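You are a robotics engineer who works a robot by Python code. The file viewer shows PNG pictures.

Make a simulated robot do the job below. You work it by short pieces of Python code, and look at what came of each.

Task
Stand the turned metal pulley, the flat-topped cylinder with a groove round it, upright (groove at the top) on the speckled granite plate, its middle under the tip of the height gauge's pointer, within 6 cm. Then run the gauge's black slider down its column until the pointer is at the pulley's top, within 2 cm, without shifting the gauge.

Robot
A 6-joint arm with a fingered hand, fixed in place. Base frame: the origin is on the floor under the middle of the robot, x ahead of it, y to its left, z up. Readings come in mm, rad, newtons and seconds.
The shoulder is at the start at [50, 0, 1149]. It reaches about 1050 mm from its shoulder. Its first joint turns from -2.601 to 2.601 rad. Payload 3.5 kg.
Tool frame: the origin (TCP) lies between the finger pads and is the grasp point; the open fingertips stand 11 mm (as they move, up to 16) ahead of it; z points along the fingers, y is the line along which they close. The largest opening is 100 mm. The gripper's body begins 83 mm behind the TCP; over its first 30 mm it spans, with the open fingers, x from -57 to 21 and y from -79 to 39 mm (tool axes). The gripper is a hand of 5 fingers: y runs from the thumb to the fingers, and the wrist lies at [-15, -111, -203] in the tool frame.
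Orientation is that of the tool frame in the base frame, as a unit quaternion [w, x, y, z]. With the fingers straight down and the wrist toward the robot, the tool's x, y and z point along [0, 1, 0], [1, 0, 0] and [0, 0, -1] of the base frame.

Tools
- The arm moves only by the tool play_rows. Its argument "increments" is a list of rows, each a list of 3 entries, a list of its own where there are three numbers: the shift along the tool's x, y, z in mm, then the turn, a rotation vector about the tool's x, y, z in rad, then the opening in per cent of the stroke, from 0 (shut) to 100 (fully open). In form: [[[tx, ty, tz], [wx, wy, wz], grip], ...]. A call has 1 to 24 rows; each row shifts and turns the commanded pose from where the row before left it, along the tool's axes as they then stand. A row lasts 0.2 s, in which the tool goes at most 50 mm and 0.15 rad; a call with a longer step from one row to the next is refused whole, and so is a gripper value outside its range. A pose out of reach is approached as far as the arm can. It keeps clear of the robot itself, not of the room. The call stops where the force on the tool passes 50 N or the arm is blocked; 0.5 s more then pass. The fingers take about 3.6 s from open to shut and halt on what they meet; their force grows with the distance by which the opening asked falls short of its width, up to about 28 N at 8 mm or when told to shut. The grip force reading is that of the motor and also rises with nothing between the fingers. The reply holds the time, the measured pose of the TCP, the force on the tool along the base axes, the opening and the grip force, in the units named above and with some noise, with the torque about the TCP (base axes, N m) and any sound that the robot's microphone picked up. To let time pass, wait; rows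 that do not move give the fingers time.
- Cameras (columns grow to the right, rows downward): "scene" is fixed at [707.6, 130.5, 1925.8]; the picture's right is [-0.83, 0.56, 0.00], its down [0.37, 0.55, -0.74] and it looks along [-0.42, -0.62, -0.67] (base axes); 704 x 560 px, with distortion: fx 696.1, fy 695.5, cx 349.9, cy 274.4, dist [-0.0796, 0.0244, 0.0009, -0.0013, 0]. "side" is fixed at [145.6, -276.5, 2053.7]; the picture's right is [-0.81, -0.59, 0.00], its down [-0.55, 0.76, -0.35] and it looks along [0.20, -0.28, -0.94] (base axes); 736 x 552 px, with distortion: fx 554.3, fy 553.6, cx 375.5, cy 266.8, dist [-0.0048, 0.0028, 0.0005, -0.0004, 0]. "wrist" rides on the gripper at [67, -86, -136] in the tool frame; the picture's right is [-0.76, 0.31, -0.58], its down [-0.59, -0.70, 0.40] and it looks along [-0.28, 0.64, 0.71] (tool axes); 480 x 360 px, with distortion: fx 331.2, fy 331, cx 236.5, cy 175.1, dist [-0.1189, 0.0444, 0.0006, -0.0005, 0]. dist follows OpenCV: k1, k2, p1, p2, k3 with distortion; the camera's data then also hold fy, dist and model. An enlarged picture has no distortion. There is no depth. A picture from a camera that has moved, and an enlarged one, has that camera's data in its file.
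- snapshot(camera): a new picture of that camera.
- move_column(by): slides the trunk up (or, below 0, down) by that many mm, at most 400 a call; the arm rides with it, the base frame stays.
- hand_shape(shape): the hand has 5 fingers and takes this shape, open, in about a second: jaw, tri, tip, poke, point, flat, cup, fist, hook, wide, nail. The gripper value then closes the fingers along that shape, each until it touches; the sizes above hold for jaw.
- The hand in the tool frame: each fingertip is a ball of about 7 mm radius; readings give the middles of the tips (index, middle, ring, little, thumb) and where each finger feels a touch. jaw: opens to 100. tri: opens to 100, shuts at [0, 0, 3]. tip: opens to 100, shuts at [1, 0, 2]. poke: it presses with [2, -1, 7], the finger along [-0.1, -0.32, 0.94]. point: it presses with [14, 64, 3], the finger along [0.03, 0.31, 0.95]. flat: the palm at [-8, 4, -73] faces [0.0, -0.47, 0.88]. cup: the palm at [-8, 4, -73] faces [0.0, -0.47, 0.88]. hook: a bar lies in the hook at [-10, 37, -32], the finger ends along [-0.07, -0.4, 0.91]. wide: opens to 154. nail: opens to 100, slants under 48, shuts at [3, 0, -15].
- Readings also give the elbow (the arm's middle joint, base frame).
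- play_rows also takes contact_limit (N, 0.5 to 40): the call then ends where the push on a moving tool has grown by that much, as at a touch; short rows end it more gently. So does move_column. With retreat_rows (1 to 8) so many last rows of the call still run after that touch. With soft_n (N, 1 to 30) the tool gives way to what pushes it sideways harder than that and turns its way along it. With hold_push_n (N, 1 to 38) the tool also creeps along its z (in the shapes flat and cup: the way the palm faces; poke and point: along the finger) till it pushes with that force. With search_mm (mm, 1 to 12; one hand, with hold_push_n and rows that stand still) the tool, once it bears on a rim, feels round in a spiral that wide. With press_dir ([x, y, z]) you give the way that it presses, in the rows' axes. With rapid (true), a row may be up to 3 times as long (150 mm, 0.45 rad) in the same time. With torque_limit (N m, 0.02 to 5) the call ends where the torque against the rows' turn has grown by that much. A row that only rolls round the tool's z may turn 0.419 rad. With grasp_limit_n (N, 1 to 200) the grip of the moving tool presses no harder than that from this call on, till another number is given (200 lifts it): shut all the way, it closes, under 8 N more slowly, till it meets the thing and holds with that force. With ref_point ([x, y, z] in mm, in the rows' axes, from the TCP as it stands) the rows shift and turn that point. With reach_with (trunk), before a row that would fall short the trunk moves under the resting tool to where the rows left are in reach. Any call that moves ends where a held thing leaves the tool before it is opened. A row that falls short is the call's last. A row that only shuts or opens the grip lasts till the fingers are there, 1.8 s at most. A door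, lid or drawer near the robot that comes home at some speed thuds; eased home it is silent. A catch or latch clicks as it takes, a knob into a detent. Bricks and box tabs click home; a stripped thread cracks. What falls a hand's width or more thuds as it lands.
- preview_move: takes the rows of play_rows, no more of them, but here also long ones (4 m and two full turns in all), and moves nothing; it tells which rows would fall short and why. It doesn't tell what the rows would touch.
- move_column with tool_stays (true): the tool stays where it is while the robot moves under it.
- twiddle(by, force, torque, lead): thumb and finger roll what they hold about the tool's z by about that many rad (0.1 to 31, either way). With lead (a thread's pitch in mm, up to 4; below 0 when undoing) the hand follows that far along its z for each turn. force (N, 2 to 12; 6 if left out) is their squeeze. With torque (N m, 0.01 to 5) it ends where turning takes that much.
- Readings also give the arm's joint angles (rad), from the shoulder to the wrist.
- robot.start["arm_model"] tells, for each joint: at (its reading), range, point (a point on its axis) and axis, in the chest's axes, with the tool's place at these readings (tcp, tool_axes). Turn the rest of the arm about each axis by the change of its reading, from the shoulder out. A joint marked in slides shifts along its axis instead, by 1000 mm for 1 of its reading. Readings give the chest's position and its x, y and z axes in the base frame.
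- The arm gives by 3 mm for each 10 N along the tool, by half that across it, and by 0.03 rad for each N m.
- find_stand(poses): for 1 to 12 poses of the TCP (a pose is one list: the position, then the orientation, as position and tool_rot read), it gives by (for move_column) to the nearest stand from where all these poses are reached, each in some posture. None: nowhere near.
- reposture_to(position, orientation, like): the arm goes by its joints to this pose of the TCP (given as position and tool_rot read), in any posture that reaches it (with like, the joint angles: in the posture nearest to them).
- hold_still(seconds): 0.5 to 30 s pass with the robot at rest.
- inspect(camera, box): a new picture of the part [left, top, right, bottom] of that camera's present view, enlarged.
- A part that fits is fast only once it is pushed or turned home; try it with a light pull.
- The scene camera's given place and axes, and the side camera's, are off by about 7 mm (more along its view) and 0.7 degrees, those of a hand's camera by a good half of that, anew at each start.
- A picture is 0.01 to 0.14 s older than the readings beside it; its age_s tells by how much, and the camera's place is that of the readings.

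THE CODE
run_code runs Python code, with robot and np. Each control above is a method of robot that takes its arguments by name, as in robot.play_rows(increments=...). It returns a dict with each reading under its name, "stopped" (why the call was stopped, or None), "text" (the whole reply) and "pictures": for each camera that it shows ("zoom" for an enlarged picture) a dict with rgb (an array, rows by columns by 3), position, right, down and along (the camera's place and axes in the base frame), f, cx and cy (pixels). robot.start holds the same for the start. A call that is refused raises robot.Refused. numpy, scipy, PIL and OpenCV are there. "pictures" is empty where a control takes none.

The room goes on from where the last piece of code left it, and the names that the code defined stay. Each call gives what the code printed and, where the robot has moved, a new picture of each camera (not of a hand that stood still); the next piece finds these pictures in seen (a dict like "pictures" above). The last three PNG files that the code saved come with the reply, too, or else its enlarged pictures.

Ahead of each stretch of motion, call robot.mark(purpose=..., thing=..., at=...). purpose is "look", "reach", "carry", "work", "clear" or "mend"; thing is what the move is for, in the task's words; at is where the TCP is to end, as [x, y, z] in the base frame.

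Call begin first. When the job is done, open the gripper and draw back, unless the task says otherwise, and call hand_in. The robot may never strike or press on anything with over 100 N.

Request:
begin()

```text
The code runs in /workdir/runs/start0.
clock: 0.0
position: [752.3, -2.6, 1238.2]
tool_rot: [0.0, 0.708, 0.707, -0.001]
ft_force: [-0.7, 0.7, 0.0]
torque: [0.01, 0.05, 0.01]
opening: 99.8
grasp_force: 0.1
shape: jaw
fingertips: [[6.0, 54.9, -0.2], [-11.1, 57.0, 3.9], [-27.6, 56.7, 0.3], [-42.7, 52.8, -20.6], [-0.1, -57.8, 2.6]]
joint angles: [0.031, 2.033, 0.0, 0.18, 0.019, -1.388, -0.028]
elbow: [550.5, -14.3, 1396.0]
trunk travel left (down, up): [-644.0, 66.0]
chest position: [-1.1, 1.3, 1148.8]
chest axes: [[1.0, 0.0, -0.0009], [0.0, 1.0, -0.0006], [0.0009, 0.0006, 1.0]]
at 0 s; pictures: scene, wrist, side
```

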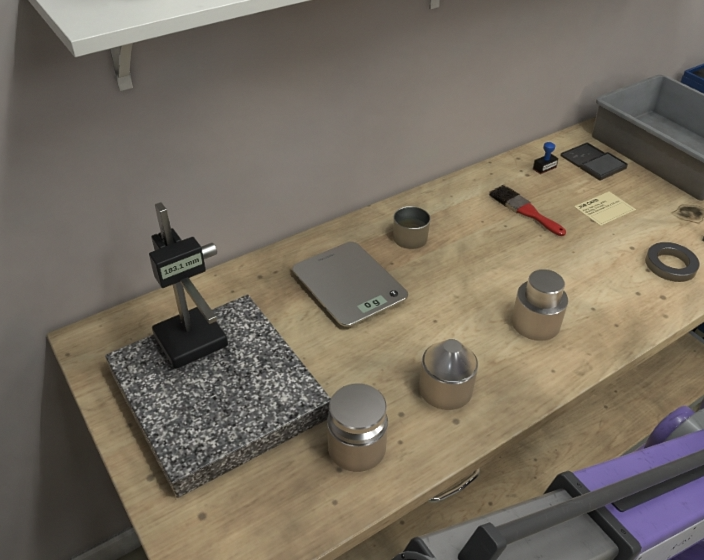

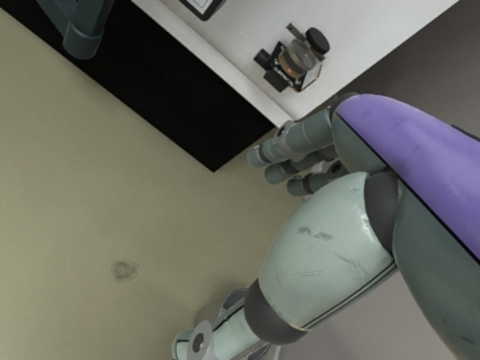

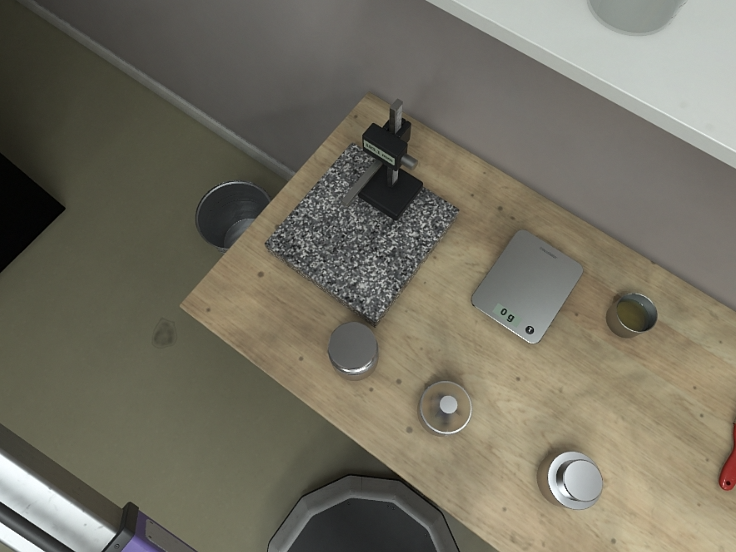

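```python
import json
s=robot.start
print({k:v for k,v in s.items() if k not in('pictures','text')})
for c,p in s['pictures'].items(): print(c,{k:v for k,v in p.items() if k!='rgb'})
r1=robot.inspect(camera='scene',box=[100,180,300,400])
r2=robot.inspect(camera='side',box=[310,80,470,240])
r3=robot.inspect(camera='scene',box=[290,320,510,490])
for r in (r1,r2,r3):
    print(r['text'])
    print({k:v for k,v in r['pictures']['zoom'].items() if k!='rgb'}, r['pictures']['zoom']['rgb'].shape)
```

```text
{'stopped': None, 'clock': 0.0, 'position': [752.3, -2.6, 1238.2], 'tool_rot': [0.0, 0.708, 0.707, -0.001], 'ft_force': [-0.7, 0.7, 0.0], 'torque': [0.01, 0.05, 0.01], 'opening': 99.8, 'grasp_force': 0.1, 'shape': 'jaw', 'fingertips': [[6.0, 54.9, -0.2], [-11.1, 57.0, 3.9], [-27.6, 56.7, 0.3], [-42.7, 52.8, -20.6], [-0.1, -57.8, 2.6]], 'joint angles': [0.031, 2.033, 0.0, 0.18, 0.019, -1.388, -0.028], 'elbow': [550.5, -14.3, 1396.0], 'trunk travel left (down, up)': [-644.0, 66.0], 'chest position': [-1.1, 1.3, 1148.8], 'chest axes': [[1.0, 0.0, -0.0009], [0.0, 1.0, -0.0006], [0.0009, 0.0006, 1.0]], 'arm_model': {'at': [0.03089, 2.03278, 0.0, 0.17959, 0.01902, -1.38736, -0.0281], 'range': [[-2.56563, 2.56563], [0.66323, 2.40855], [0.0, 0.0], [0.0, 0.33161], [-2.86234, 2.86234], [-2.00713, 2.00713], [-3.00197, 3.00197]], 'point': [[49.1, -0.6, -129.6], [49.0, -0.7, 0.4], [371.0, -10.8, 161.1], [549.5, -16.4, 250.2], [549.5, -16.4, 250.2], [638.9, -19.2, 294.9], [678.1, -19.1, 243.0]], 'axis': [[0.0009, 0.0006, -1.0], [-0.0309, -0.9995, -0.0006], [0.0, 0.0, 0.0], [0.8943, -0.028, 0.4465], [0.8943, -0.028, 0.4465], [-0.0225, -0.9996, -0.0176], [0.6025, 0.0006, -0.7981]], 'slides': [False, False, False, True, False, False, False], 'tcp': [750.3, -4.0, 92.0], 'tool_axes': [[0.0, 1.0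, 0.0007], [1.0, 0.0, 0.0008], [0.0008, 0.0007, -1.0]]}}
scene {'position': array([ 707.6,  130.5, 1925.8]), 'right': array([-0.8299,  0.5579,  0.    ]), 'down': array([ 0.3724,  0.5539, -0.7447]), 'along': array([-0.4155, -0.618 , -0.6674]), 'f': 696.1, 'cx': 349.9, 'cy': 274.4, 'fy': 695.5, 'dist': array([-0.0796,  0.0244,  0.0009, -0.0013,  0.    ]), 'model': 'radial', 'age_s': 0.074}
wrist {'position': array([ 667. ,   64.8, 1374. ]), 'right': array([ 0.3068, -0.7566,  0.5774]), 'down': array([-0.7038, -0.5887, -0.3976]), 'along': array([ 0.6407, -0.2844, -0.7131]), 'f': 331.2, 'cx': 236.5, 'cy': 175.1, 'fy': 331.0, 'dist': array([-0.1189,  0.0444,  0.0006, -0.0005,  0.    ]), 'model': 'radial', 'age_s': 0.089}
side {'position': array([ 145.6, -276.5, 2053.7]), 'right': array([-0.8086, -0.5884,  0.    ]), 'down': array([-0.5515,  0.7579, -0.3484]), 'along': array([ 0.205 , -0.2817, -0.9374]), 'f': 554.3, 'cx': 375.5, 'cy': 266.8, 'fy': 553.6, 'dist': array([-0.0048,  0.0028,  0.0005, -0.0004,  0.    ]), 'model': 'radial', 'age_s': 0.071}
2.53 times; it has an f, cx and cy of its own
{'position': array([ 707.6,  130.5, 1925.8]), 'right': array([-0.8299,  0.5579,  0.    ]), 'down': array([ 0.3724,  0.5539, -0.7447]), 'along': array([-0.4155, -0.618 , -0.6674]), 'f': 1761.4, 'cx': 734.6, 'cy': 241.7, 'age_s': 0.074} (563, 704, 3)
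3.43 times; it has an f, cx and cy of its own
{'position': array([ 145.6, -276.5, 2053.7]), 'right': array([-0.8086, -0.5884,  0.    ]), 'down': array([-0.5515,  0.7579, -0.3484]), 'along': array([ 0.205 , -0.2817, -0.9374]), 'f': 1901.8, 'cx': 318.0, 'cy': 642.4, 'age_s': 0.071} (550, 736, 3)
3.17 times; it has an f, cx and cy of its own
{'position': array([ 707.6,  130.5, 1925.8]), 'right': array([-0.8299,  0.5579,  0.    ]), 'down': array([ 0.3724,  0.5539, -0.7447]), 'along': array([-0.4155, -0.618 , -0.6674]), 'f': 2204.2, 'cx': 190.5, 'cy': -136.3, 'age_s': 0.074} (563, 704, 3)
at 0 s; pictures: 002_zoom.png, 003_zoom.png, 004_zoom.png
```

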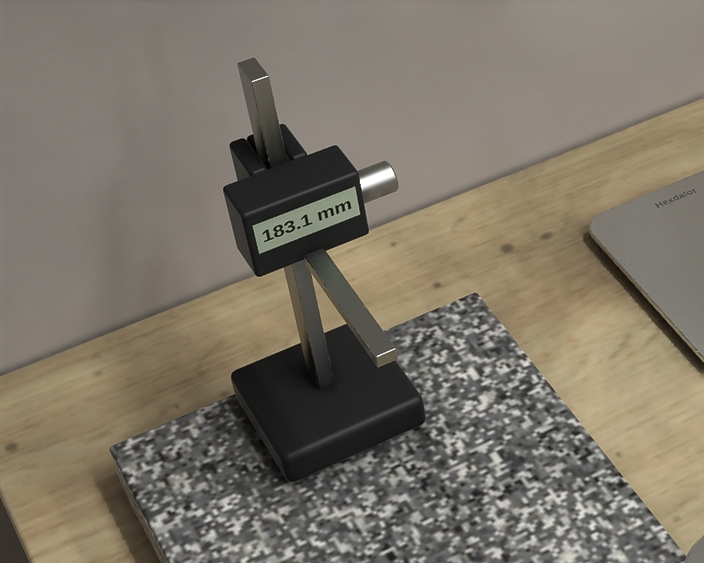

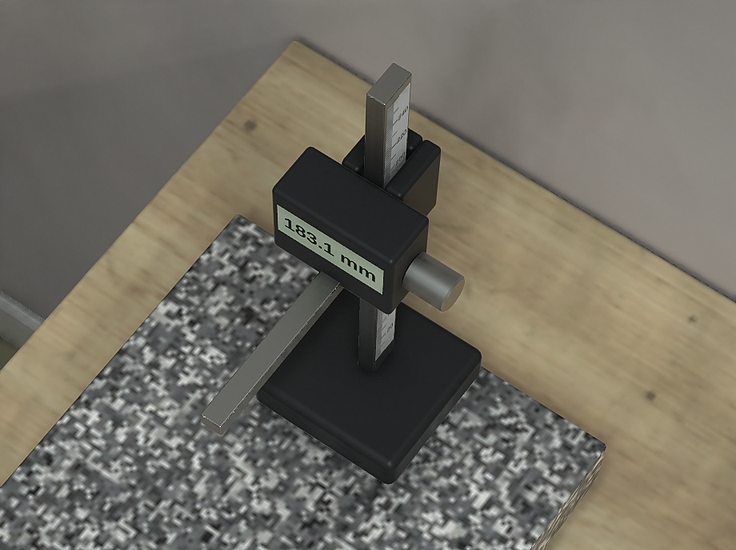

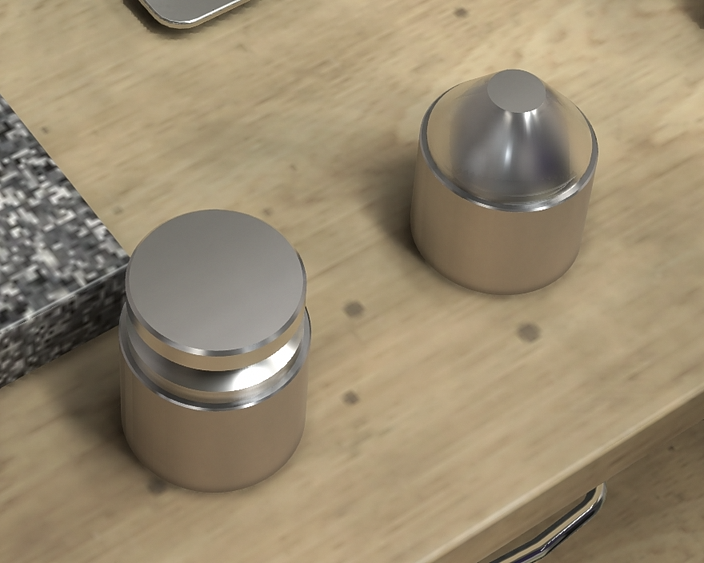

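```python
Z={}
Z['sc_g']=r1['pictures']['zoom'];Z['si_g']=r2['pictures']['zoom'];Z['sc_p']=r3['pictures']['zoom']
Z['si_p']=robot.inspect(camera='side',box=[300,305,410,395])['pictures']['zoom']
Z['sc_p2']=robot.inspect(camera='scene',box=[300,375,420,475])['pictures']['zoom']
Z['sc_3']=robot.inspect(camera='scene',box=[480,255,600,350])['pictures']['zoom']
```

```text
at 0 s; pictures: 005_zoom.png, 006_zoom.png, 007_zoom.png
```

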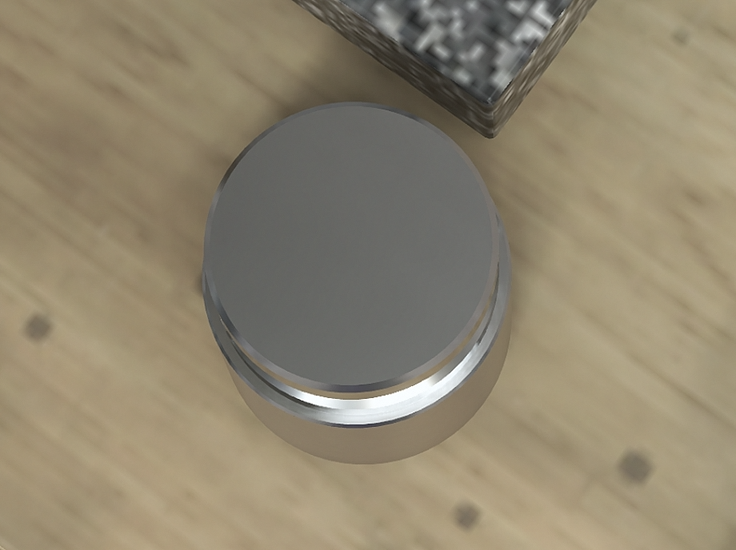

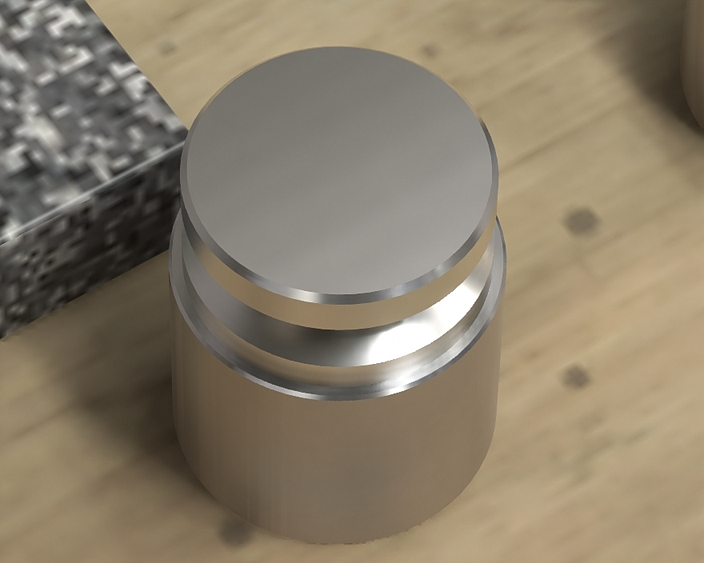

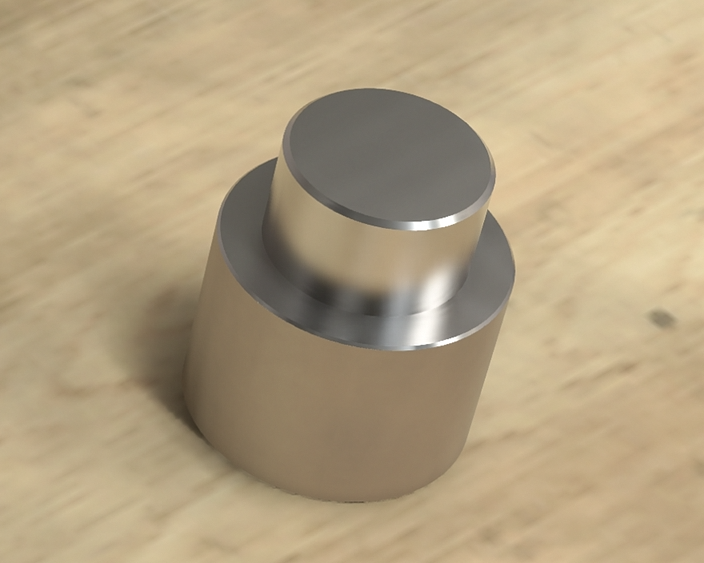

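```python
import cv2
np.set_printoptions(precision=1,suppress=True)
def ray(p,u,v):
    K=np.array([[p['f'],0,p['cx']],[0,p.get('fy',p['f']),p['cy']],[0,0,1]])
    if 'dist' in p:
        x,y=cv2.undistortPoints(np.array([[[u,v]]],float),K,np.array(p['dist']))[0,0]
    else: x=(u-p['cx'])/p['f'];y=(v-p['cy'])/p['f']
    d=np.array(p['along'])+x*np.array(p['right'])+y*np.array(p['down'])
    return np.array(p['position'],float),d/np.linalg.norm(d)
def tri(*obs):
    A=np.zeros((3,3));b=np.zeros(3);R=[ray(*o) for o in obs]
    for o,d in R:
        M=np.eye(3)-np.outer(d,d);A+=M;b+=M@o
    X=np.linalg.solve(A,b)
    return X,[round(float(np.linalg.norm(np.cross(X-o,d))),1) for o,d in R]
def onz(p,u,v,z):
    o,d=ray(p,u,v);return o+d*(z-o[2])/d[2]
def proj(p,X):
    X=np.atleast_2d(X)-p['position']
    x=X@p['right']/(X@p['along']);y=X@p['down']/(X@p['along'])
    if 'dist' in p:
        k1,k2,p1,p2,k3=p['dist'];r2=x*x+y*y;f=1+k1*r2+k2*r2**2+k3*r2**3
        x,y=x*f+2*p1*x*y+p2*(r2+2*x*x),y*f+p1*(r2+2*y*y)+2*p2*x*y
    return np.c_[p['f']*x+p['cx'],p.get('fy',p['f'])*y+p['cy']]
SC=s['pictures']['scene'];SI=s['pictures']['side']
print('pulley top',tri((Z['si_p'],351,246),(Z['sc_p2'],339,170)))
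print('plate corner near pulley top',tri((Z['si_p'],493,104),(Z['sc_p2'],193,138)))
print('knot1',tri((Z['si_p'],634,467),(Z['sc_p2'],581,221)))
print('knot2',tri((Z['si_p'],466,516),(Z['sc_p2'],576,377)))
print('knot3',tri((Z['si_p'],38,327),(Z['sc_p2'],234,533)))
print('col top',tri((Z['si_g'],389,83),(Z['sc_g'],253,69)))
print('ptr tip top',tri((Z['si_g'],210,421),(Z['sc_g'],386,353)))
print('plate back +x',tri((Z['si_g'],238,215),(Z['sc_g'],110,448)))
print('plate back -x',tri((Z['si_g'],606,447),(Z['sc_g'],475,293)))
print('plate front +x',tri((SI,265,244),(SC,173,484)))
print('table corner',tri((SI,369,93),(SC,47,335)))
print('display TL',tri((Z['si_g'],277,205),(Z['sc_g'],253,226)))
print('display TR',tri((Z['si_g'],384,269),(Z['sc_g'],355,186)))
print('display BR',tri((Z['si_g'],383,295),(Z['sc_g'],359,215)))
print('display BL',tri((Z['si_g'],278,230),(Z['sc_g'],260,255)))
print('cone top',tri((SI,448.5,404),(Z['sc_p'],516,91)))
print('step top',tri((SI,583,480),(Z['sc_3'],389,156)))
print('shelf corner', onz(SC,75,42,1400),onz(SC,75,42,1500))
```

```text
pulley top (array([ 313.1, -432.6, 1027.8]), [0.6, 0.6])
plate corner near pulley top (array([ 314.7, -508.8,  962.1]), [1.1, 1.1])
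knot1 (array([ 210.2, -445.2,  913.1]), [0.1, 0.1])
knot2 (array([ 246.3, -399.6,  911.7]), [0.2, 0.2])
knot3 (array([ 387.4, -364.2,  991.3]), [6.8, 6.8])
col top (array([ 460.9, -768.7, 1276.1]), [1.8, 1.8])
ptr tip top (array([ 461.8, -614.3, 1156.8]), [1.5, 1.5])
plate back +x (array([ 607.3, -819.8,  967.1]), [3.3, 3.3])
plate back -x (array([ 314.4, -818.4,  968. ]), [1.8, 1.8])
plate front +x (array([ 609.9, -510.8,  955.3]), [1.9, 1.9])
table corner (array([ 682. , -985.2,  917.1]), [4.8, 4.8])
display TL (array([ 495.6, -720.5, 1198.6]), [2.0, 2.0])
display TR (array([ 426.9, -720.9, 1199.3]), [1.1, 1.1])
display BR (array([ 427. , -721.5, 1173.9]), [1.9, 1.9])
display BL (array([ 495.7, -720.7, 1174.1]), [1.8, 1.8])
cone top (array([ 106.6, -446.9, 1029.6]), [1.3, 1.3])
step top (array([-153. , -475.2, 1029.2]), [2.8, 2.8])
shelf corner [  442.4 -1181.7  1400. ] [ 492.8 -932.2 1500. ]
at 0 s; pictures: none, as the robot has not moved
```

```python
from scipy.optimize import least_squares
from PIL import Image
def circ(c,r,z,n=180):
    t=np.linspace(0,2*np.pi,n);return np.c_[c[0]+r*np.cos(t),c[1]+r*np.sin(t),np.full(n,z)]
c=[313.1,-432.6]
def fitrz(obs,x0):
    def res(x):
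        out=[]
        for p,u,v in obs:
            X=onz(p,u,v,x[1]);out.append(np.hypot(X[0]-c[0],X[1]-c[1])-x[0])
        return out
    r=least_squares(res,x0);return r.x,np.round(r.fun,1)
A=Z['sc_p2'];B=Z['si_p']
print('top face',fitrz([(A,187,170),(A,492,170),(A,339,47),(A,339,294),(B,210,246),(B,493,246),(B,351,107),(B,351,385)],[40,1028]))
print('top outer',fitrz([(A,180,176),(A,498,176),(A,339,305),(B,351,393),(B,204,246)],[40,1028]))
print('flange under',fitrz([(A,181,200),(A,497,200),(A,339,330),(B,351,400)],[40,1018]))
print('groove bottom',fitrz([(A,182,240),(A,495,240),(A,339,367),(B,351,409)],[40,1000]))
print('shoulder',fitrz([(A,168,265),(A,507,265),(A,339,401),(B,355,428),(B,512,275),(B,202,275)],[45,1000]))
print('base',fitrz([(A,174,415),(A,497,415),(A,337,544),(B,363,464),(B,260,423),(B,470,420)],[45,912]))
Z['sc_s']=robot.inspect(camera='scene',box=[130,195,250,330])['pictures']['zoom']
Z['si_s']=robot.inspect(camera='side',box=[325,90,445,225])['pictures']['zoom']
Z['w0']=robot.inspect(camera='wrist',box=[0,0,480,360])['pictures']['zoom']
```

```text
top face (array([  43.5, 1029.4]), array([ 0.6, -0.2,  0.4,  0.2, -0.4,  0.1, -0.7, -0. ]))
top outer (array([  45.5, 1026.7]), array([ 0.7, -0.3, -0. , -0. , -0.3]))
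flange under (array([  45.7, 1015.2]), array([ 0.5, -0.4,  0. , -0.1]))
groove bottom (array([ 45.6, 997.4]), array([ 0.6, -0.3,  0.1, -0.3]))
shoulder (array([ 49.6, 986.4]), array([ 1. , -0.3, -0. , -0.2,  0.1, -0.5]))
base (array([ 49.6, 913.1]), array([ 0.8, -0.7,  0. , -0.4, -0. ,  0.3]))
at 0 s; pictures: 008_zoom.png, 009_zoom.png, 010_zoom.png
```

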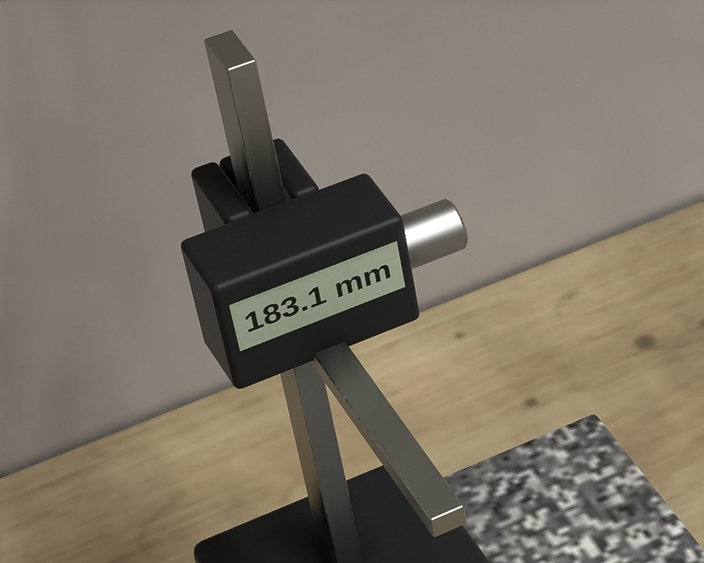

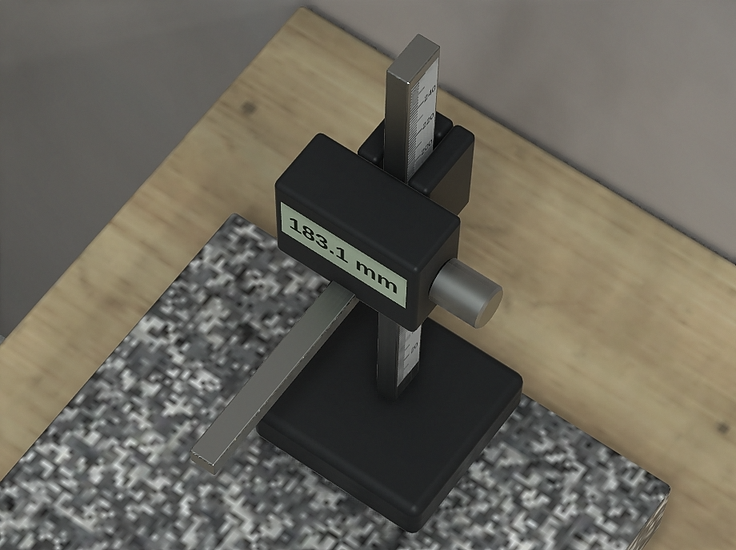

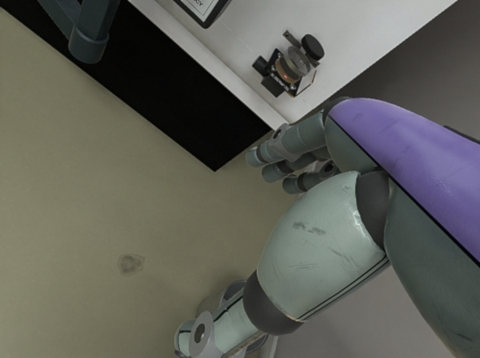

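```python
A=Z['sc_s'];B=Z['si_s']
for n,a,b in [('slider top front +x',(213,287),(276,183)),('top front -x',(402,214),(420,270)),('top back -x',(367,174),(460,217)),('top back +x',(181,242),(320,133)),
 ('bot front -x',(419,317),(416,331)),('bot front +x',(238,388),(277,245)),('tip top +x',(432,519),(191,456)),('tip top -x',(463,506),(214,469)),('knob end',(457,222),(489,307)),
 ('collar back -x',(279,139),(475,133))]:
    print(n,tri((A,*a),(B,*b)))
A=Z['sc_g'];B=Z['si_g']
for n,a,b in [('base top front +x',(287,455),(258,393)),('base top front -x',(423,398),(388,474)),('base top back +x',(232,374),(345,290))]:
    print(n,tri((A,*a),(B,*b)))
print('base back -x',onz(B,481,352,993))
print('tip bottom',onz(Z['sc_s'],450,529,1149),onz(Z['sc_s'],448,513,1157))
print('table front corner',onz(SI,181,305,912),onz(SI,497,551,912))
print('wall', onz(SI,735,309,912),onz(SC,590,120,912))
# shelf front edge
for z in (1400,1450,1500,1550,1600):
    print(z,onz(SC,75,42,z),onz(SC,260,0,z),onz(SI,440,0,z),onz(SI,735,155,z))
from scipy.spatial.transform import Rotation as Rot
am=s['arm_model'];q0=np.array(am['at']);P=np.array(am['point']);AX=np.array(am['axis'])
CH=np.array(s['chest position']);CR=np.array(s['chest axes']).T
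def fk(q,dz=0,full=False):
    R=np.eye(3);t=np.zeros(3);pts=[]
    for i in range(7):
        d=q[i]-q0[i]
        if am['slides'][i]: t=t+R@(AX[i]*1000*d)
        elif np.any(AX[i]):
            Ri=Rot.from_rotvec(AX[i]/np.linalg.norm(AX[i])*d).as_matrix()
            t=t+R@(P[i]-Ri@P[i]);R=R@Ri
        pts.append(CH+[0,0,dz]+CR@(R@P[i]+t))
    p=CH+[0,0,dz]+CR@(R@np.array(am['tcp'])+t);M=CR@R@np.array(am['tool_axes']).T
    return (p,M,pts) if full else (p,M)
lo=np.array(am['range'])[:,0];hi=np.array(am['range'])[:,1];idx=[0,1,3,4,5,6]
def ik(p,M,qi,dz=0):
    def mk(x):
        q=np.zeros(7);q[idx]=x;return q
    def res(x):
        pp,MM=fk(mk(x),dz);return np.r_[pp-p,300*Rot.from_matrix(MM@M.T).as_rotvec()]
    r=least_squares(res,np.array(qi)[idx]);q=mk(r.x)
    return q,bool(np.all(q>=lo-1e-6)&np.all(q<=hi+1e-6)) and r.cost<1
print(fk(q0,full=True))
```

```text
slider top front +x (array([ 499.4, -722.6, 1208.2]), [2.3, 2.3])
top front -x (array([ 421.9, -722.8, 1208.9]), [1.5, 1.5])
top back -x (array([ 422.9, -754.5, 1208.5]), [1.0, 1.0])
top back +x (array([ 499.3, -755.3, 1207.6]), [2.3, 2.3])
bot front -x (array([ 422.4, -724. , 1154.6]), [1.3, 1.3])
bot front +x (array([ 499.9, -722.3, 1156.9]), [1.6, 1.6])
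tip top +x (array([ 467.2, -613.6, 1156.5]), [2.7, 2.7])
tip top -x (array([ 454.8, -614.2, 1156.3]), [2.2, 2.2])
knob end (array([ 394.8, -739.4, 1181.3]), [0.9, 0.9])
collar back -x (array([ 442.7, -794.5, 1208.5]), [1.5, 1.5])
base top front +x (array([ 509. , -711.1,  997.8]), [6.4, 6.4])
base top front -x (array([ 408.4, -710.1,  998.7]), [2.9, 2.9])
base top back +x (array([ 510. , -805. ,  996.7]), [8.2, 8.2])
base back -x [ 409.4 -813.8  993. ]
tip bottom [ 462.8 -615.4 1149. ] [ 462.3 -615.7 1157. ]
table front corner [ 680.8 -303.8  912. ] [-116.  -298.5  912. ]
wall [-283.9 -994.8  912. ] [-895.8 -980.6  912. ]
1400 [  442.4 -1181.7  1400. ] [   58.4 -1168.5  1400. ] [ 466.  -885.2 1400. ] [ -12.1 -893.3 1400. ]
1450 [  467.6 -1056.9  1450. ] [  120.2 -1045.   1450. ] [ 441.5 -838.7 1450. ] [   0.  -846.2 1450. ]
1500 [ 492.8 -932.2 1500. ] [ 181.9 -921.5 1500. ] [ 417.  -792.1 1500. ] [  12.1 -799.  1500. ]
1550 [ 518.  -807.4 1550. ] [ 243.6 -797.9 1550. ] [ 392.5 -745.6 1550. ] [  24.1 -751.8 1550. ]
1600 [ 543.3 -682.6 1600. ] [ 305.4 -674.4 1600. ] [ 367.9 -699.  1600. ] [  36.2 -704.6 1600. ]
(array([ 749.3,   -2.6, 1240.1]), array([[ 0.,  1., -0.],
       [ 1.,  0.,  0.],
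       [ 0., -0., -1.]]), [array([  47.9,    0.6, 1019.2]), array([  47.9,    0.6, 1149.2]), array([ 370. ,   -9.4, 1309.6]), array([ 548.6,  -14.9, 1398.5]), array([ 548.6,  -14.9, 1398.5]), array([ 638.1,  -17.7, 1443.1]), array([ 677.2,  -17.7, 1391.2])])
at 0 s; pictures: none, as the robot has not moved
```

```python
np.set_printoptions(precision=2,suppress=True)
def ori(psi,phi,roll=0):
    psi,phi=np.radians([psi,phi]);h=np.array([-np.sin(psi),-np.cos(psi),0]);up=np.array([0,0,1.])
    z=h*np.cos(phi)-up*np.sin(phi);x=h*np.sin(phi)+up*np.cos(phi)
    return np.c_[x,np.cross(z,x),z]@Rot.from_rotvec([0,0,np.radians(roll)]).as_matrix()
def hdir(psi): return np.array([-np.sin(np.radians(psi)),-np.cos(np.radians(psi)),0])
def quat(M):
    q=Rot.from_matrix(M).as_quat();return [float(q[3]),*map(float,q[:3])]
def mat(q): return Rot.from_quat([q[1],q[2],q[3],q[0]]).as_matrix()
PU=np.array([313.1,-432.6,1006.])
qi=[0.6,1.5,0,0.03,1.0,-1.6,1.0]
for phi in (25,30,35):
  for psi in (10,14,18):
    M=ori(psi,phi);g=PU+6*hdir(psi)
    print(phi,psi,ik(g,M,qi),ik(g-40*hdir(psi)+[0,0,90],M,qi))
for psi in (-40,-20,0,14):
    print('place',psi,ik(np.array([461,-614,1056.]),ori(psi,30),qi))
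for psi in (-40,-20,0):
  for phi in (30,45):
    print('press',psi,phi,ik(np.array([461,-738,1240.]),ori(psi,phi),qi),ik(np.array([461,-738,1150.]),ori(psi,phi),qi))
```

```text
25 10 (array([ 0.59,  1.43,  0.  ,  0.01,  1.96,  1.78, -0.04]), np.True_) (array([ 0.51,  1.61,  0.  , -0.01,  1.92,  1.92, -0.19]), False)
25 14 (array([ 0.59,  1.43,  0.  ,  0.03,  1.98,  1.84, -0.02]), np.True_) (array([ 0.52,  1.61,  0.  ,  0.01,  1.93,  1.98, -0.16]), np.True_)
25 18 (array([0.6 , 1.43, 0.  , 0.04, 1.99, 1.9 , 0.01]), np.True_) (array([ 0.52,  1.61,  0.  ,  0.03,  1.94,  2.04, -0.14]), False)
30 10 (array([ 0.6 ,  1.46,  0.  ,  0.01,  2.02,  1.79, -0.11]), np.True_) (array([ 0.52,  1.64,  0.  , -0.  ,  1.98,  1.94, -0.25]), False)
30 14 (array([ 0.61,  1.46,  0.  ,  0.03,  2.04,  1.85, -0.09]), np.True_) (array([ 0.53,  1.64,  0.  ,  0.01,  1.99,  1.99, -0.22]), np.True_)
30 18 (array([ 0.61,  1.47,  0.  ,  0.04,  2.05,  1.91, -0.06]), np.True_) (array([ 0.54,  1.64,  0.  ,  0.03,  2.  ,  2.05, -0.19]), False)
35 10 (array([ 0.62,  1.49,  0.  ,  0.02, -1.06, -1.8 ,  2.96]), np.True_) (array([ 0.54,  1.68,  0.  ,  0.  ,  2.04,  1.95, -0.32]), np.True_)
35 14 (array([ 0.62,  1.49,  0.  ,  0.03, -1.05, -1.86,  2.99]), np.True_) (array([ 0.55,  1.67,  0.  ,  0.02, -1.09, -2.01,  2.86]), False)
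35 18 (array([ 0.63,  1.5 ,  0.  ,  0.04,  2.11,  1.91, -0.12]), np.True_) (array([ 0.55,  1.67,  0.  ,  0.03, -1.08, -2.06,  2.89]), False)
place -40 (array([ 0.81,  1.56,  0.  ,  0.07, -1.02, -0.85,  2.43]), np.True_)
place -20 (array([ 0.73,  1.56,  0.  ,  0.13, -1.14, -1.24,  2.67]), np.True_)
place 0 (array([ 0.69,  1.56,  0.  ,  0.2 , -1.16, -1.59,  2.82]), np.True_)
place 14 (array([ 0.69,  1.56,  0.  ,  0.25, -1.14, -1.82,  2.92]), np.True_)
press -40 30 (array([ 0.95,  1.84,  0.  ,  0.19, -0.76, -0.93,  2.05]), np.True_) (array([ 0.95,  1.71,  0.  ,  0.18, -0.84, -0.83,  2.17]), np.True_)
press -40 45 (array([ 0.94,  1.89,  0.  ,  0.23, -0.66, -1.16,  1.81]), np.True_) (array([ 0.94,  1.77,  0.  ,  0.21, -0.7 , -1.07,  1.9 ]), np.True_)
press -20 30 (array([ 0.86,  1.82,  0.  ,  0.24, -1.02, -1.24,  2.36]), np.True_) (array([ 0.86,  1.7 ,  0.  ,  0.22, -1.06, -1.18,  2.47]), np.True_)
press -20 45 (array([ 0.87,  1.87,  0.  ,  0.28, -0.87, -1.43,  2.12]), np.True_) (array([ 0.87,  1.75,  0.  ,  0.26, -0.89, -1.35,  2.21]), np.True_)
press 0 30 (array([ 0.81,  1.8 ,  0.  ,  0.3 , -1.15, -1.57,  2.56]), np.True_) (array([ 0.81,  1.69,  0.  ,  0.29, -1.15, -1.53,  2.66]), np.True_)
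press 0 45 (array([ 0.84,  1.85,  0.  ,  0.34, -0.98, -1.71,  2.36]), False) (array([ 0.84,  1.74,  0.  ,  0.32, -0.97, -1.65,  2.45]), np.True_)
at 0 s; pictures: none, as the robot has not moved
```

```python
from scipy.spatial.transform import Slerp
qn=[0.62,1.5,0,0.03,-1.05,-1.85,2.9]
for phi in (35,38,42):
  for roll in (-6,0,6):
    psi=11;M=ori(psi,phi,roll);g=PU+7*hdir(psi)
    print(phi,roll,ik(g,M,qn),ik(g-35*hdir(psi)+[0,0,80],M,qn), (np.array(s['fingertips'])@M.T)[:,2])
def rows_from(poses,p0,M0,grip):
    rows=[];p,M=np.array(p0,float),M0
    for i,(pp,MM) in enumerate(poses):
        g=grip[i] if hasattr(grip,'__len__') else grip
        rows.append([[float(v) for v in M.T@(pp-p)],[float(v) for v in Rot.from_matrix(M.T@MM).as_rotvec()],float(g)]);p,M=pp,MM
    return rows
def prof(n,ramp=3):
    w=np.ones(n)
    for i in range(ramp): w[i]=min(w[i],(i+1)/(ramp+1));w[-1-i]=min(w[-1-i],(i+1)/(ramp+1))
    return np.cumsum(w)/w.sum()
def bez(C,ts):
    C=np.array(C,float);tt=np.linspace(0,1,400)
    from math import comb
    n=len(C)-1;pts=sum(comb(n,i)*(tt**i*(1-tt)**(n-i))[:,None]*C[i] for i in range(n+1))
    L=np.r_[0,np.cumsum(np.linalg.norm(np.diff(pts,axis=0),axis=1))]
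    return np.array([[np.interp(t*L[-1],L,pts[:,k]) for k in range(3)] for t in ts])
def path(C,M0,M1,n,ramp=3,rs=(0,1)):
    ts=prof(n,ramp);sl=Slerp([0,1],Rot.from_matrix([M0,M1]))
    return list(zip(bez(C,ts),sl(np.clip((ts-rs[0])/(rs[1]-rs[0]),0,1)).as_matrix()))
def check(poses,q):
    for p,M in poses:
        q,ok=ik(p,M,q);print(np.round(p),q,ok,'wrist',np.round(p+M@[-15,-111,-203]))
def pose(r): return np.array(r['position'],float),mat(r['tool_rot'])
p0,M0=pose(s)
MG=ori(11,38,-4);PRE=PU+7*hdir(11)-35*hdir(11)+[0,0,80]
print(np.linalg.norm(Rot.from_matrix(M0.T@MG).as_rotvec()))
ps=path([p0,[640,-230,1240],[380,-340,1200],PRE],M0,MG,24,2)
check(ps,s['joint angles'])
rows=rows_from(ps,p0,M0,100)
print(max(np.linalg.norm(r[1]) for r in rows))
print(robot.preview_move(increments=rows)['text'])
```

```text
35 -6 (array([ 0.61,  1.47,  0.  ,  0.02, -1.11, -1.8 ,  2.89]), np.True_) (array([ 0.54,  1.64,  0.  ,  0.  , -1.15, -1.93,  2.76]), np.True_) [  9.7   -6.4  -17.8  -18.45  -6.52]
35 0 (array([ 0.62,  1.49,  0.  ,  0.02, -1.06, -1.81,  2.96]), np.True_) (array([ 0.55,  1.66,  0.  ,  0.01, -1.09, -1.95,  2.85]), np.True_) [  5.03 -11.33 -22.78 -23.16  -1.57]
35 6 (array([ 0.63,  1.51,  0.  ,  0.02, -1.  , -1.82,  3.04]), False) (array([ 0.57,  1.67,  0.  ,  0.01, -1.03, -1.96,  2.93]), np.True_) [  0.3  -16.16 -27.51 -27.49   3.38]
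38 -6 (array([ 0.62,  1.49,  0.  ,  0.02, -1.08, -1.81,  2.84]), np.True_) (array([ 0.55,  1.66,  0.  ,  0.  , -1.11, -1.94,  2.72]), np.True_) [  9.35  -6.41 -17.14 -16.43  -6.44]
38 0 (array([ 0.63,  1.51,  0.  ,  0.02, -1.02, -1.82,  2.92]), np.True_) (array([ 0.56,  1.67,  0.  ,  0.01, -1.06, -1.96,  2.81]), np.True_) [  4.85 -11.15 -21.93 -20.97  -1.68]
38 6 (array([ 0.64,  1.53,  0.  ,  0.03, -0.96, -1.83,  3.  ]), np.True_) (array([ 0.58,  1.69,  0.  ,  0.01, -1.  , -1.98,  2.89]), np.True_) [  0.3  -15.8  -26.49 -25.13   3.08]
42 -6 (array([ 0.63,  1.52,  0.  ,  0.02, -1.03, -1.82,  2.79]), np.True_) (array([ 0.57,  1.68,  0.  ,  0.01, -1.06, -1.96,  2.67]), np.True_) [  8.83  -6.39 -16.19 -13.67  -6.3 ]
42 0 (array([ 0.64,  1.53,  0.  ,  0.03, -0.97, -1.84,  2.86]), np.True_) (array([ 0.58,  1.7 ,  0.  ,  0.01, -1.01, -1.98,  2.76]), np.True_) [  4.59 -10.86 -20.71 -17.95  -1.81]
42 6 (array([ 0.66,  1.55,  0.  ,  0.03, -0.91, -1.85,  2.94]), np.True_) (array([ 0.59,  1.71,  0.  ,  0.02, -0.95, -2.  ,  2.84]), np.True_) [  0.3  -15.24 -25.   -21.88   2.68]
3.032533148095357
[ 748.  -11. 1238.] [ 0.05  2.03  0.    0.18  0.06 -1.41 -0.08] True wrist [ 642.  -31. 1444.]
[ 739.  -28. 1238.] [ 0.1   2.03  0.    0.19  0.13 -1.46 -0.19] True wrist [ 643.  -57. 1447.]
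[ 724.  -53. 1238.] [ 0.16  2.04  0.    0.2   0.22 -1.55 -0.34] True wrist [ 646.  -94. 1452.]
[ 708.  -77. 1237.] [ 0.21  2.03  0.    0.21  0.29 -1.65 -0.48] True wrist [ 648. -129. 1455.]
[ 691. -100. 1236.] [ 0.26  2.03  0.    0.22  0.35 -1.75 -0.62] True wrist [ 651. -160. 1456.]
[ 673. -122. 1234.] [ 0.3   2.02  0.    0.22  0.38 -1.86 -0.74] True wrist [ 654. -187. 1456.]
[ 654. -144. 1232.] [ 0.34  2.01  0.    0.23  0.4  -1.96 -0.87] True wrist [ 657. -212. 1454.]
[ 634. -164. 1230.] [ 0.36  2.    0.    0.24  0.4  -2.06 -0.99] False wrist [ 659. -232. 1450.]
[ 613. -184. 1227.] [ 0.39  1.99  0.    0.24  0.38 -2.16 -1.12] False wrist [ 660. -250. 1444.]
[ 592. -204. 1223.] [ 0.41  1.98  0.    0.25  0.34 -2.25 -1.26] False wrist [ 659. -264. 1437.]
[ 571. -222. 1219.] [ 0.42  1.97  0.    0.24  0.28 -2.34 -1.42] False wrist [ 657. -274. 1427.]
[ 549. -240. 1214.] [ 0.44  1.95  0.    0.24  0.19 -2.41 -1.59] False wrist [ 653. -282. 1416.]
[ 526. -257. 1208.] [ 0.45  1.94  0.    0.23  0.07 -2.47 -1.78] False wrist [ 647. -287. 1404.]
[ 504. -274. 1202.] [ 0.46  1.92  0.    0.22 -0.07 -2.51 -2.  ] False wrist [ 639. -289. 1389.]
[ 481. -290. 1195.] [ 0.46  1.9   0.    0.21 -0.23 -2.53 -2.23] False wrist [ 628. -289. 1374.]
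[ 458. -306. 1187.] [ 0.47  1.89  0.    0.19 -0.41 -2.53 -2.47] False wrist [ 615. -288. 1356.]
[ 435. -321. 1177.] [ 0.48  1.87  0.    0.17 -0.57 -2.5  -2.69] False wrist [ 599. -284. 1338.]
[ 413. -336. 1167.] [ 0.49  1.84  0.    0.14 -0.71 -2.45 -2.9 ] False wrist [ 580. -280. 1318.]
[ 391. -350. 1155.] [ 0.49  1.82  0.    0.12 -0.83 -2.38 -3.08] False wrist [ 559. -275. 1296.]
[ 370. -364. 1141.] [ 0.51  1.79  0.    0.09 -0.93 -2.29 -3.23] False wrist [ 535. -269. 1273.]
[ 350. -378. 1126.] [ 0.52  1.76  0.    0.06 -1.   -2.19 -3.35] False wrist [ 510. -264. 1249.]
[ 333. -392. 1107.] [ 0.54  1.71  0.    0.03 -1.05 -2.07 -3.45] False wrist [ 484. -259. 1222.]
[ 323. -401. 1093.] [ 0.55  1.68  0.    0.02 -1.08 -1.99 -3.51] False wrist [ 468. -257. 1203.]
[ 318. -405. 1086.] [ 0.56  1.66  0.    0.01 -1.09 -1.95 -3.53] False wrist [ 459. -255. 1193.]
0.13784241582251683
would fall short: row 7, 8, 9, 10, 11, 12, 13, 14, 15, 16, 17, 18, 19, 20, 21, 22, 23, 24 (row 7: the arm would meet the robot's body; short by 10.0 mm and 0.052 rad; another posture of the arm reaches the last pose; with reach_with the robot looks for a place from which the rows are in reach)
fingertips at the last pose, as now bent (base frame): [[263.0, -401.0, 1094.0], [262.0, -394.0, 1078.0], [263.0, -380.0, 1067.0], [271.0, -355.0, 1068.0], [375.0, -417.0, 1081.0]]
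at 0 s; pictures: scene, wrist, side
```

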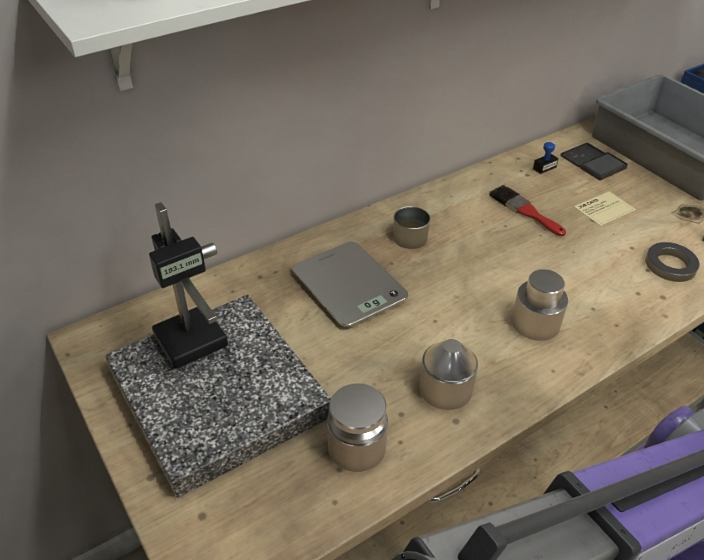

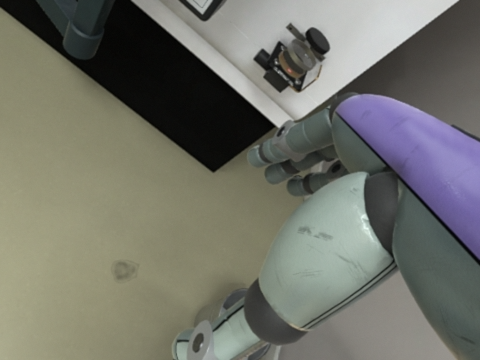

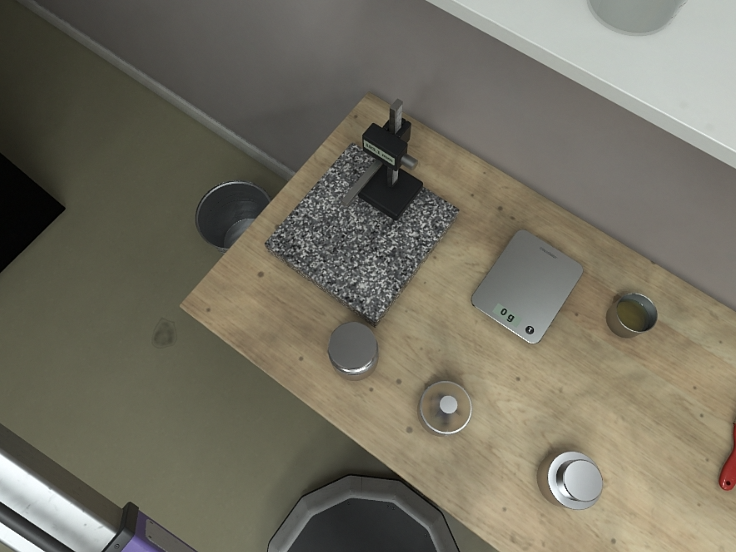

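```python
qa=np.array(s['joint angles']);qb,ok=ik(PRE,MG,qn)
tt=np.linspace(0,1,300)
FK=[fk(qa+(qb-qa)*t) for t in tt]
d0=p0-FK[0][0]
ang=np.r_[0,np.cumsum([np.linalg.norm(Rot.from_matrix(FK[i][1].T@FK[i+1][1]).as_rotvec()) for i in range(299)])]
print(ang[-1])
ps=[]
for u in prof(24,2):
    t=np.interp(u*ang[-1],ang,tt);p,M=fk(qa+(qb-qa)*t);ps.append((p+d0*(1-t)+np.array([0,0,40])*np.sin(np.pi*t**2),M))
check(ps,qa)
rows=rows_from(ps,p0,M0,100)
print(max(np.linalg.norm(r[1]) for r in rows),max(np.linalg.norm(r[0]) for r in rows))
print(robot.preview_move(increments=rows)['text'])
G=PU+7*hdir(11)+[0,0,4]
PL=np.array([461,-614,1060.])
test=ps[1::2]+[(G,MG),(G+[0,0,70],MG),((G+PL)/2+[0,0,45],ori(0,38,-4)),(PL+[0,0,20],ori(-10,38,-4)),(PL,ori(-10,38,-4))]
print(robot.preview_move(increments=rows_from(test,p0,M0,100))['text'])
```

```text
3.5345998762345747
[ 749.  -11. 1232.] [ 0.04  2.02  0.    0.18  0.   -1.39  0.02] True wrist [ 640.  -22. 1437.]
[ 742.  -27. 1221.] [ 0.05  2.01  0.    0.17 -0.03 -1.41  0.1 ] True wrist [ 638.  -32. 1428.]
[ 732.  -51. 1205.] [ 0.08  2.    0.    0.17 -0.08 -1.44  0.23] True wrist [ 635.  -46. 1415.]
[ 720.  -75. 1190.] [ 0.1   1.98  0.    0.16 -0.14 -1.47  0.36] True wrist [ 630.  -60. 1403.]
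[ 708.  -98. 1177.] [ 0.13  1.97  0.    0.15 -0.19 -1.49  0.49] True wrist [ 626.  -73. 1392.]
[ 695. -122. 1165.] [ 0.15  1.95  0.    0.14 -0.24 -1.52  0.61] True wrist [ 620.  -87. 1382.]
[ 680. -145. 1155.] [ 0.18  1.94  0.    0.14 -0.29 -1.55  0.74] True wrist [ 614. -100. 1372.]
[ 665. -168. 1146.] [ 0.2   1.93  0.    0.13 -0.34 -1.58  0.86] True wrist [ 608. -112. 1363.]
[ 649. -190. 1138.] [ 0.22  1.92  0.    0.12 -0.39 -1.61  0.98] True wrist [ 601. -125. 1355.]
[ 632. -213. 1132.] [ 0.25  1.91  0.    0.12 -0.44 -1.65  1.1 ] True wrist [ 593. -137. 1347.]
[ 614. -234. 1126.] [ 0.27  1.9   0.    0.11 -0.49 -1.68  1.23] True wrist [ 585. -148. 1340.]
[ 594. -256. 1122.] [ 0.29  1.89  0.    0.1  -0.54 -1.71  1.35] True wrist [ 577. -160. 1332.]
[ 573. -276. 1119.] [ 0.32  1.88  0.    0.1  -0.59 -1.74  1.46] True wrist [ 568. -171. 1325.]
[ 551. -296. 1116.] [ 0.34  1.87  0.    0.09 -0.65 -1.77  1.58] True wrist [ 559. -181. 1317.]
[ 528. -314. 1114.] [ 0.37  1.86  0.    0.08 -0.7  -1.79  1.7 ] True wrist [ 549. -191. 1309.]
[ 504. -332. 1112.] [ 0.39  1.85  0.    0.07 -0.75 -1.82  1.82] True wrist [ 539. -201. 1300.]
[ 479. -348. 1110.] [ 0.41  1.83  0.    0.06 -0.8  -1.84  1.94] True wrist [ 528. -210. 1290.]
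[ 453. -362. 1108.] [ 0.44  1.81  0.    0.05 -0.86 -1.87  2.07] True wrist [ 518. -219. 1278.]
[ 427. -375. 1105.] [ 0.46  1.79  0.    0.05 -0.91 -1.89  2.19] True wrist [ 507. -227. 1265.]
[ 400. -386. 1101.] [ 0.48  1.77  0.    0.04 -0.96 -1.9   2.33] True wrist [ 495. -235. 1249.]
[ 373. -394. 1096.] [ 0.51  1.74  0.    0.03 -1.   -1.92  2.46] True wrist [ 483. -242. 1232.]
[ 345. -401. 1091.] [ 0.53  1.7   0.    0.02 -1.05 -1.93  2.6 ] True wrist [ 471. -249. 1213.]
[ 327. -404. 1088.] [ 0.55  1.67  0.    0.01 -1.08 -1.94  2.7 ] True wrist [ 463. -253. 1200.]
[ 318. -405. 1086.] [ 0.56  1.66  0.    0.01 -1.09 -1.95  2.75] True wrist [ 459. -255. 1193.]
0.1606453098103359 30.82194681886127
every row is in reach
fingertips at the last pose, as now bent (base frame): [[264.0, -402.0, 1094.0], [262.0, -394.0, 1078.0], [263.0, -381.0, 1067.0], [271.0, -356.0, 1068.0], [375.0, -417.0, 1081.0]]
every row is in reach
fingertips at the last pose, as now bent (base frame): [[409.0, -630.0, 1068.0], [404.0, -624.0, 1052.0], [401.0, -610.0, 1042.0], [399.0, -584.0, 1042.0], [518.0, -604.0, 1055.0]]
at 0 s; pictures: scene, wrist, side
```

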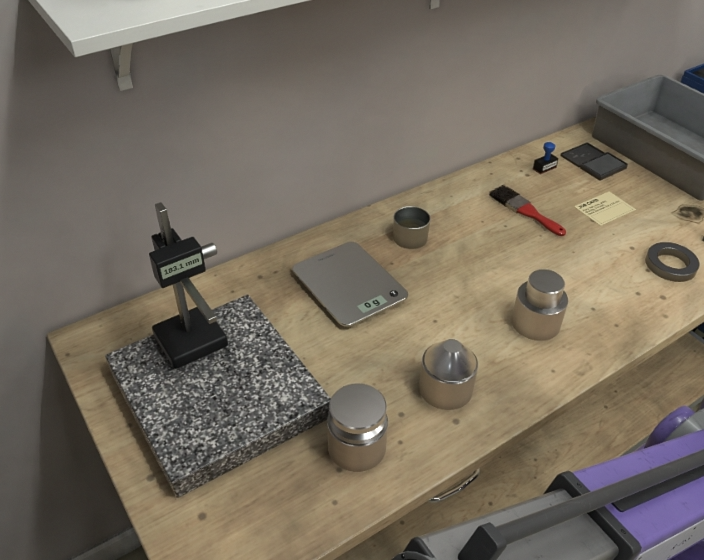

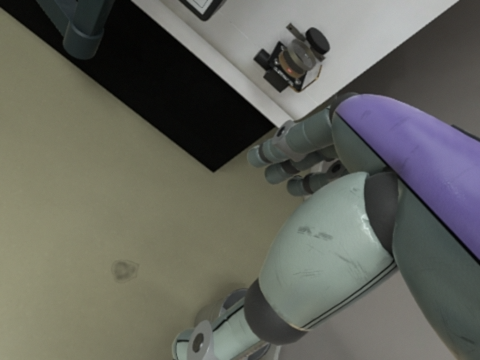

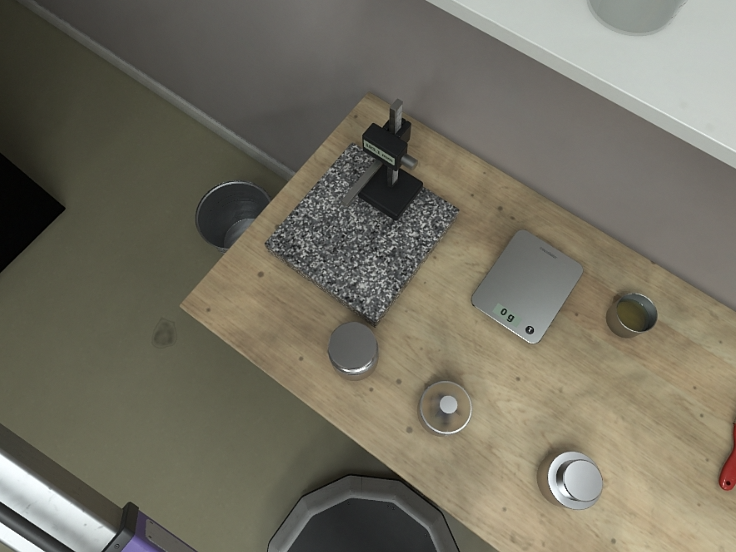

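```python
ps=[]
for u in np.arange(1,25)/24:
    t=np.interp(u*ang[-1],ang,tt);p,M=fk(qa+(qb-qa)*t);ps.append((p+d0*(1-t)+np.array([0,0,60])*np.sin(np.pi*t**1.6),M))
rows=rows_from(ps,p0,M0,100)
print(max(np.linalg.norm(r[1]) for r in rows))
pv=robot.preview_move(increments=rows)['text'];print(pv)
assert pv.startswith('every row') and max(np.linalg.norm(r[1]) for r in rows)<0.15
robot.mark(purpose='reach',thing='turned metal pulley',at=[float(v) for v in G])
r=robot.hand_shape(shape='wide');print(r['text'])
r=robot.play_rows(increments=rows);print(r['text'])
```

```text
0.14726093583524252
every row is in reach
fingertips at the last pose, as now bent (base frame): [[264.0, -402.0, 1094.0], [262.0, -394.0, 1078.0], [263.0, -381.0, 1068.0], [271.0, -356.0, 1068.0], [375.0, -417.0, 1081.0]]
clock: 0.9
position: [752.8, -2.6, 1238.3]
tool_rot: [0.0, 0.708, 0.707, -0.002]
ft_force: [-0.7, -0.7, -0.5]
torque: [-0.01, 0.0, -0.04]
opening: 152.6
grasp_force: 0.1
shape: wide
fingertips: [[5.9, 81.7, -20.3], [-11.0, 79.8, -13.3], [-28.7, 80.6, -16.6], [-47.4, 74.4, -40.8], [0.6, -84.1, -13.7]]
joint angles: [0.031, 2.033, 0.0, 0.18, 0.019, -1.388, -0.028]
elbow: [550.5, -14.3, 1396.0]
trunk travel left (down, up): [-644.0, 66.0]
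chest position: [-1.1, 1.3, 1148.8]
chest axes: [[1.0, 0.0, -0.0009], [0.0, 1.0, -0.0006], [0.0009, 0.0006, 1.0]]
clock: 6.2
position: [316.7, -405.8, 1085.1]
tool_rot: [-0.346, -0.596, 0.673, -0.269]
ft_force: [-0.3, 0.6, 0.2]
torque: [0.02, 0.04, 0.0]
opening: 153.0
grasp_force: 0.0
shape: wide
fingertips: [[5.9, 81.7, -20.3], [-11.3, 84.1, -16.2], [-28.8, 83.3, -19.2], [-47.6, 75.8, -42.9], [-0.3, -85.8, -14.9]]
joint angles: [0.559, 1.665, 0.0, 0.003, -1.091, -1.943, 2.749]
elbow: [372.5, -201.0, 1186.2]
joints allow a turn about the tool's z of: [0.175, 0.0]
trunk travel left (down, up): [-644.0, 66.0]
chest position: [0.2, -0.4, 1148.1]
chest axes: [[1.0, 0.0, -0.0002], [0.0, 1.0, 0.0001], [0.0002, -0.0001, 1.0]]
at 6 s; pictures: scene, wrist, side
```

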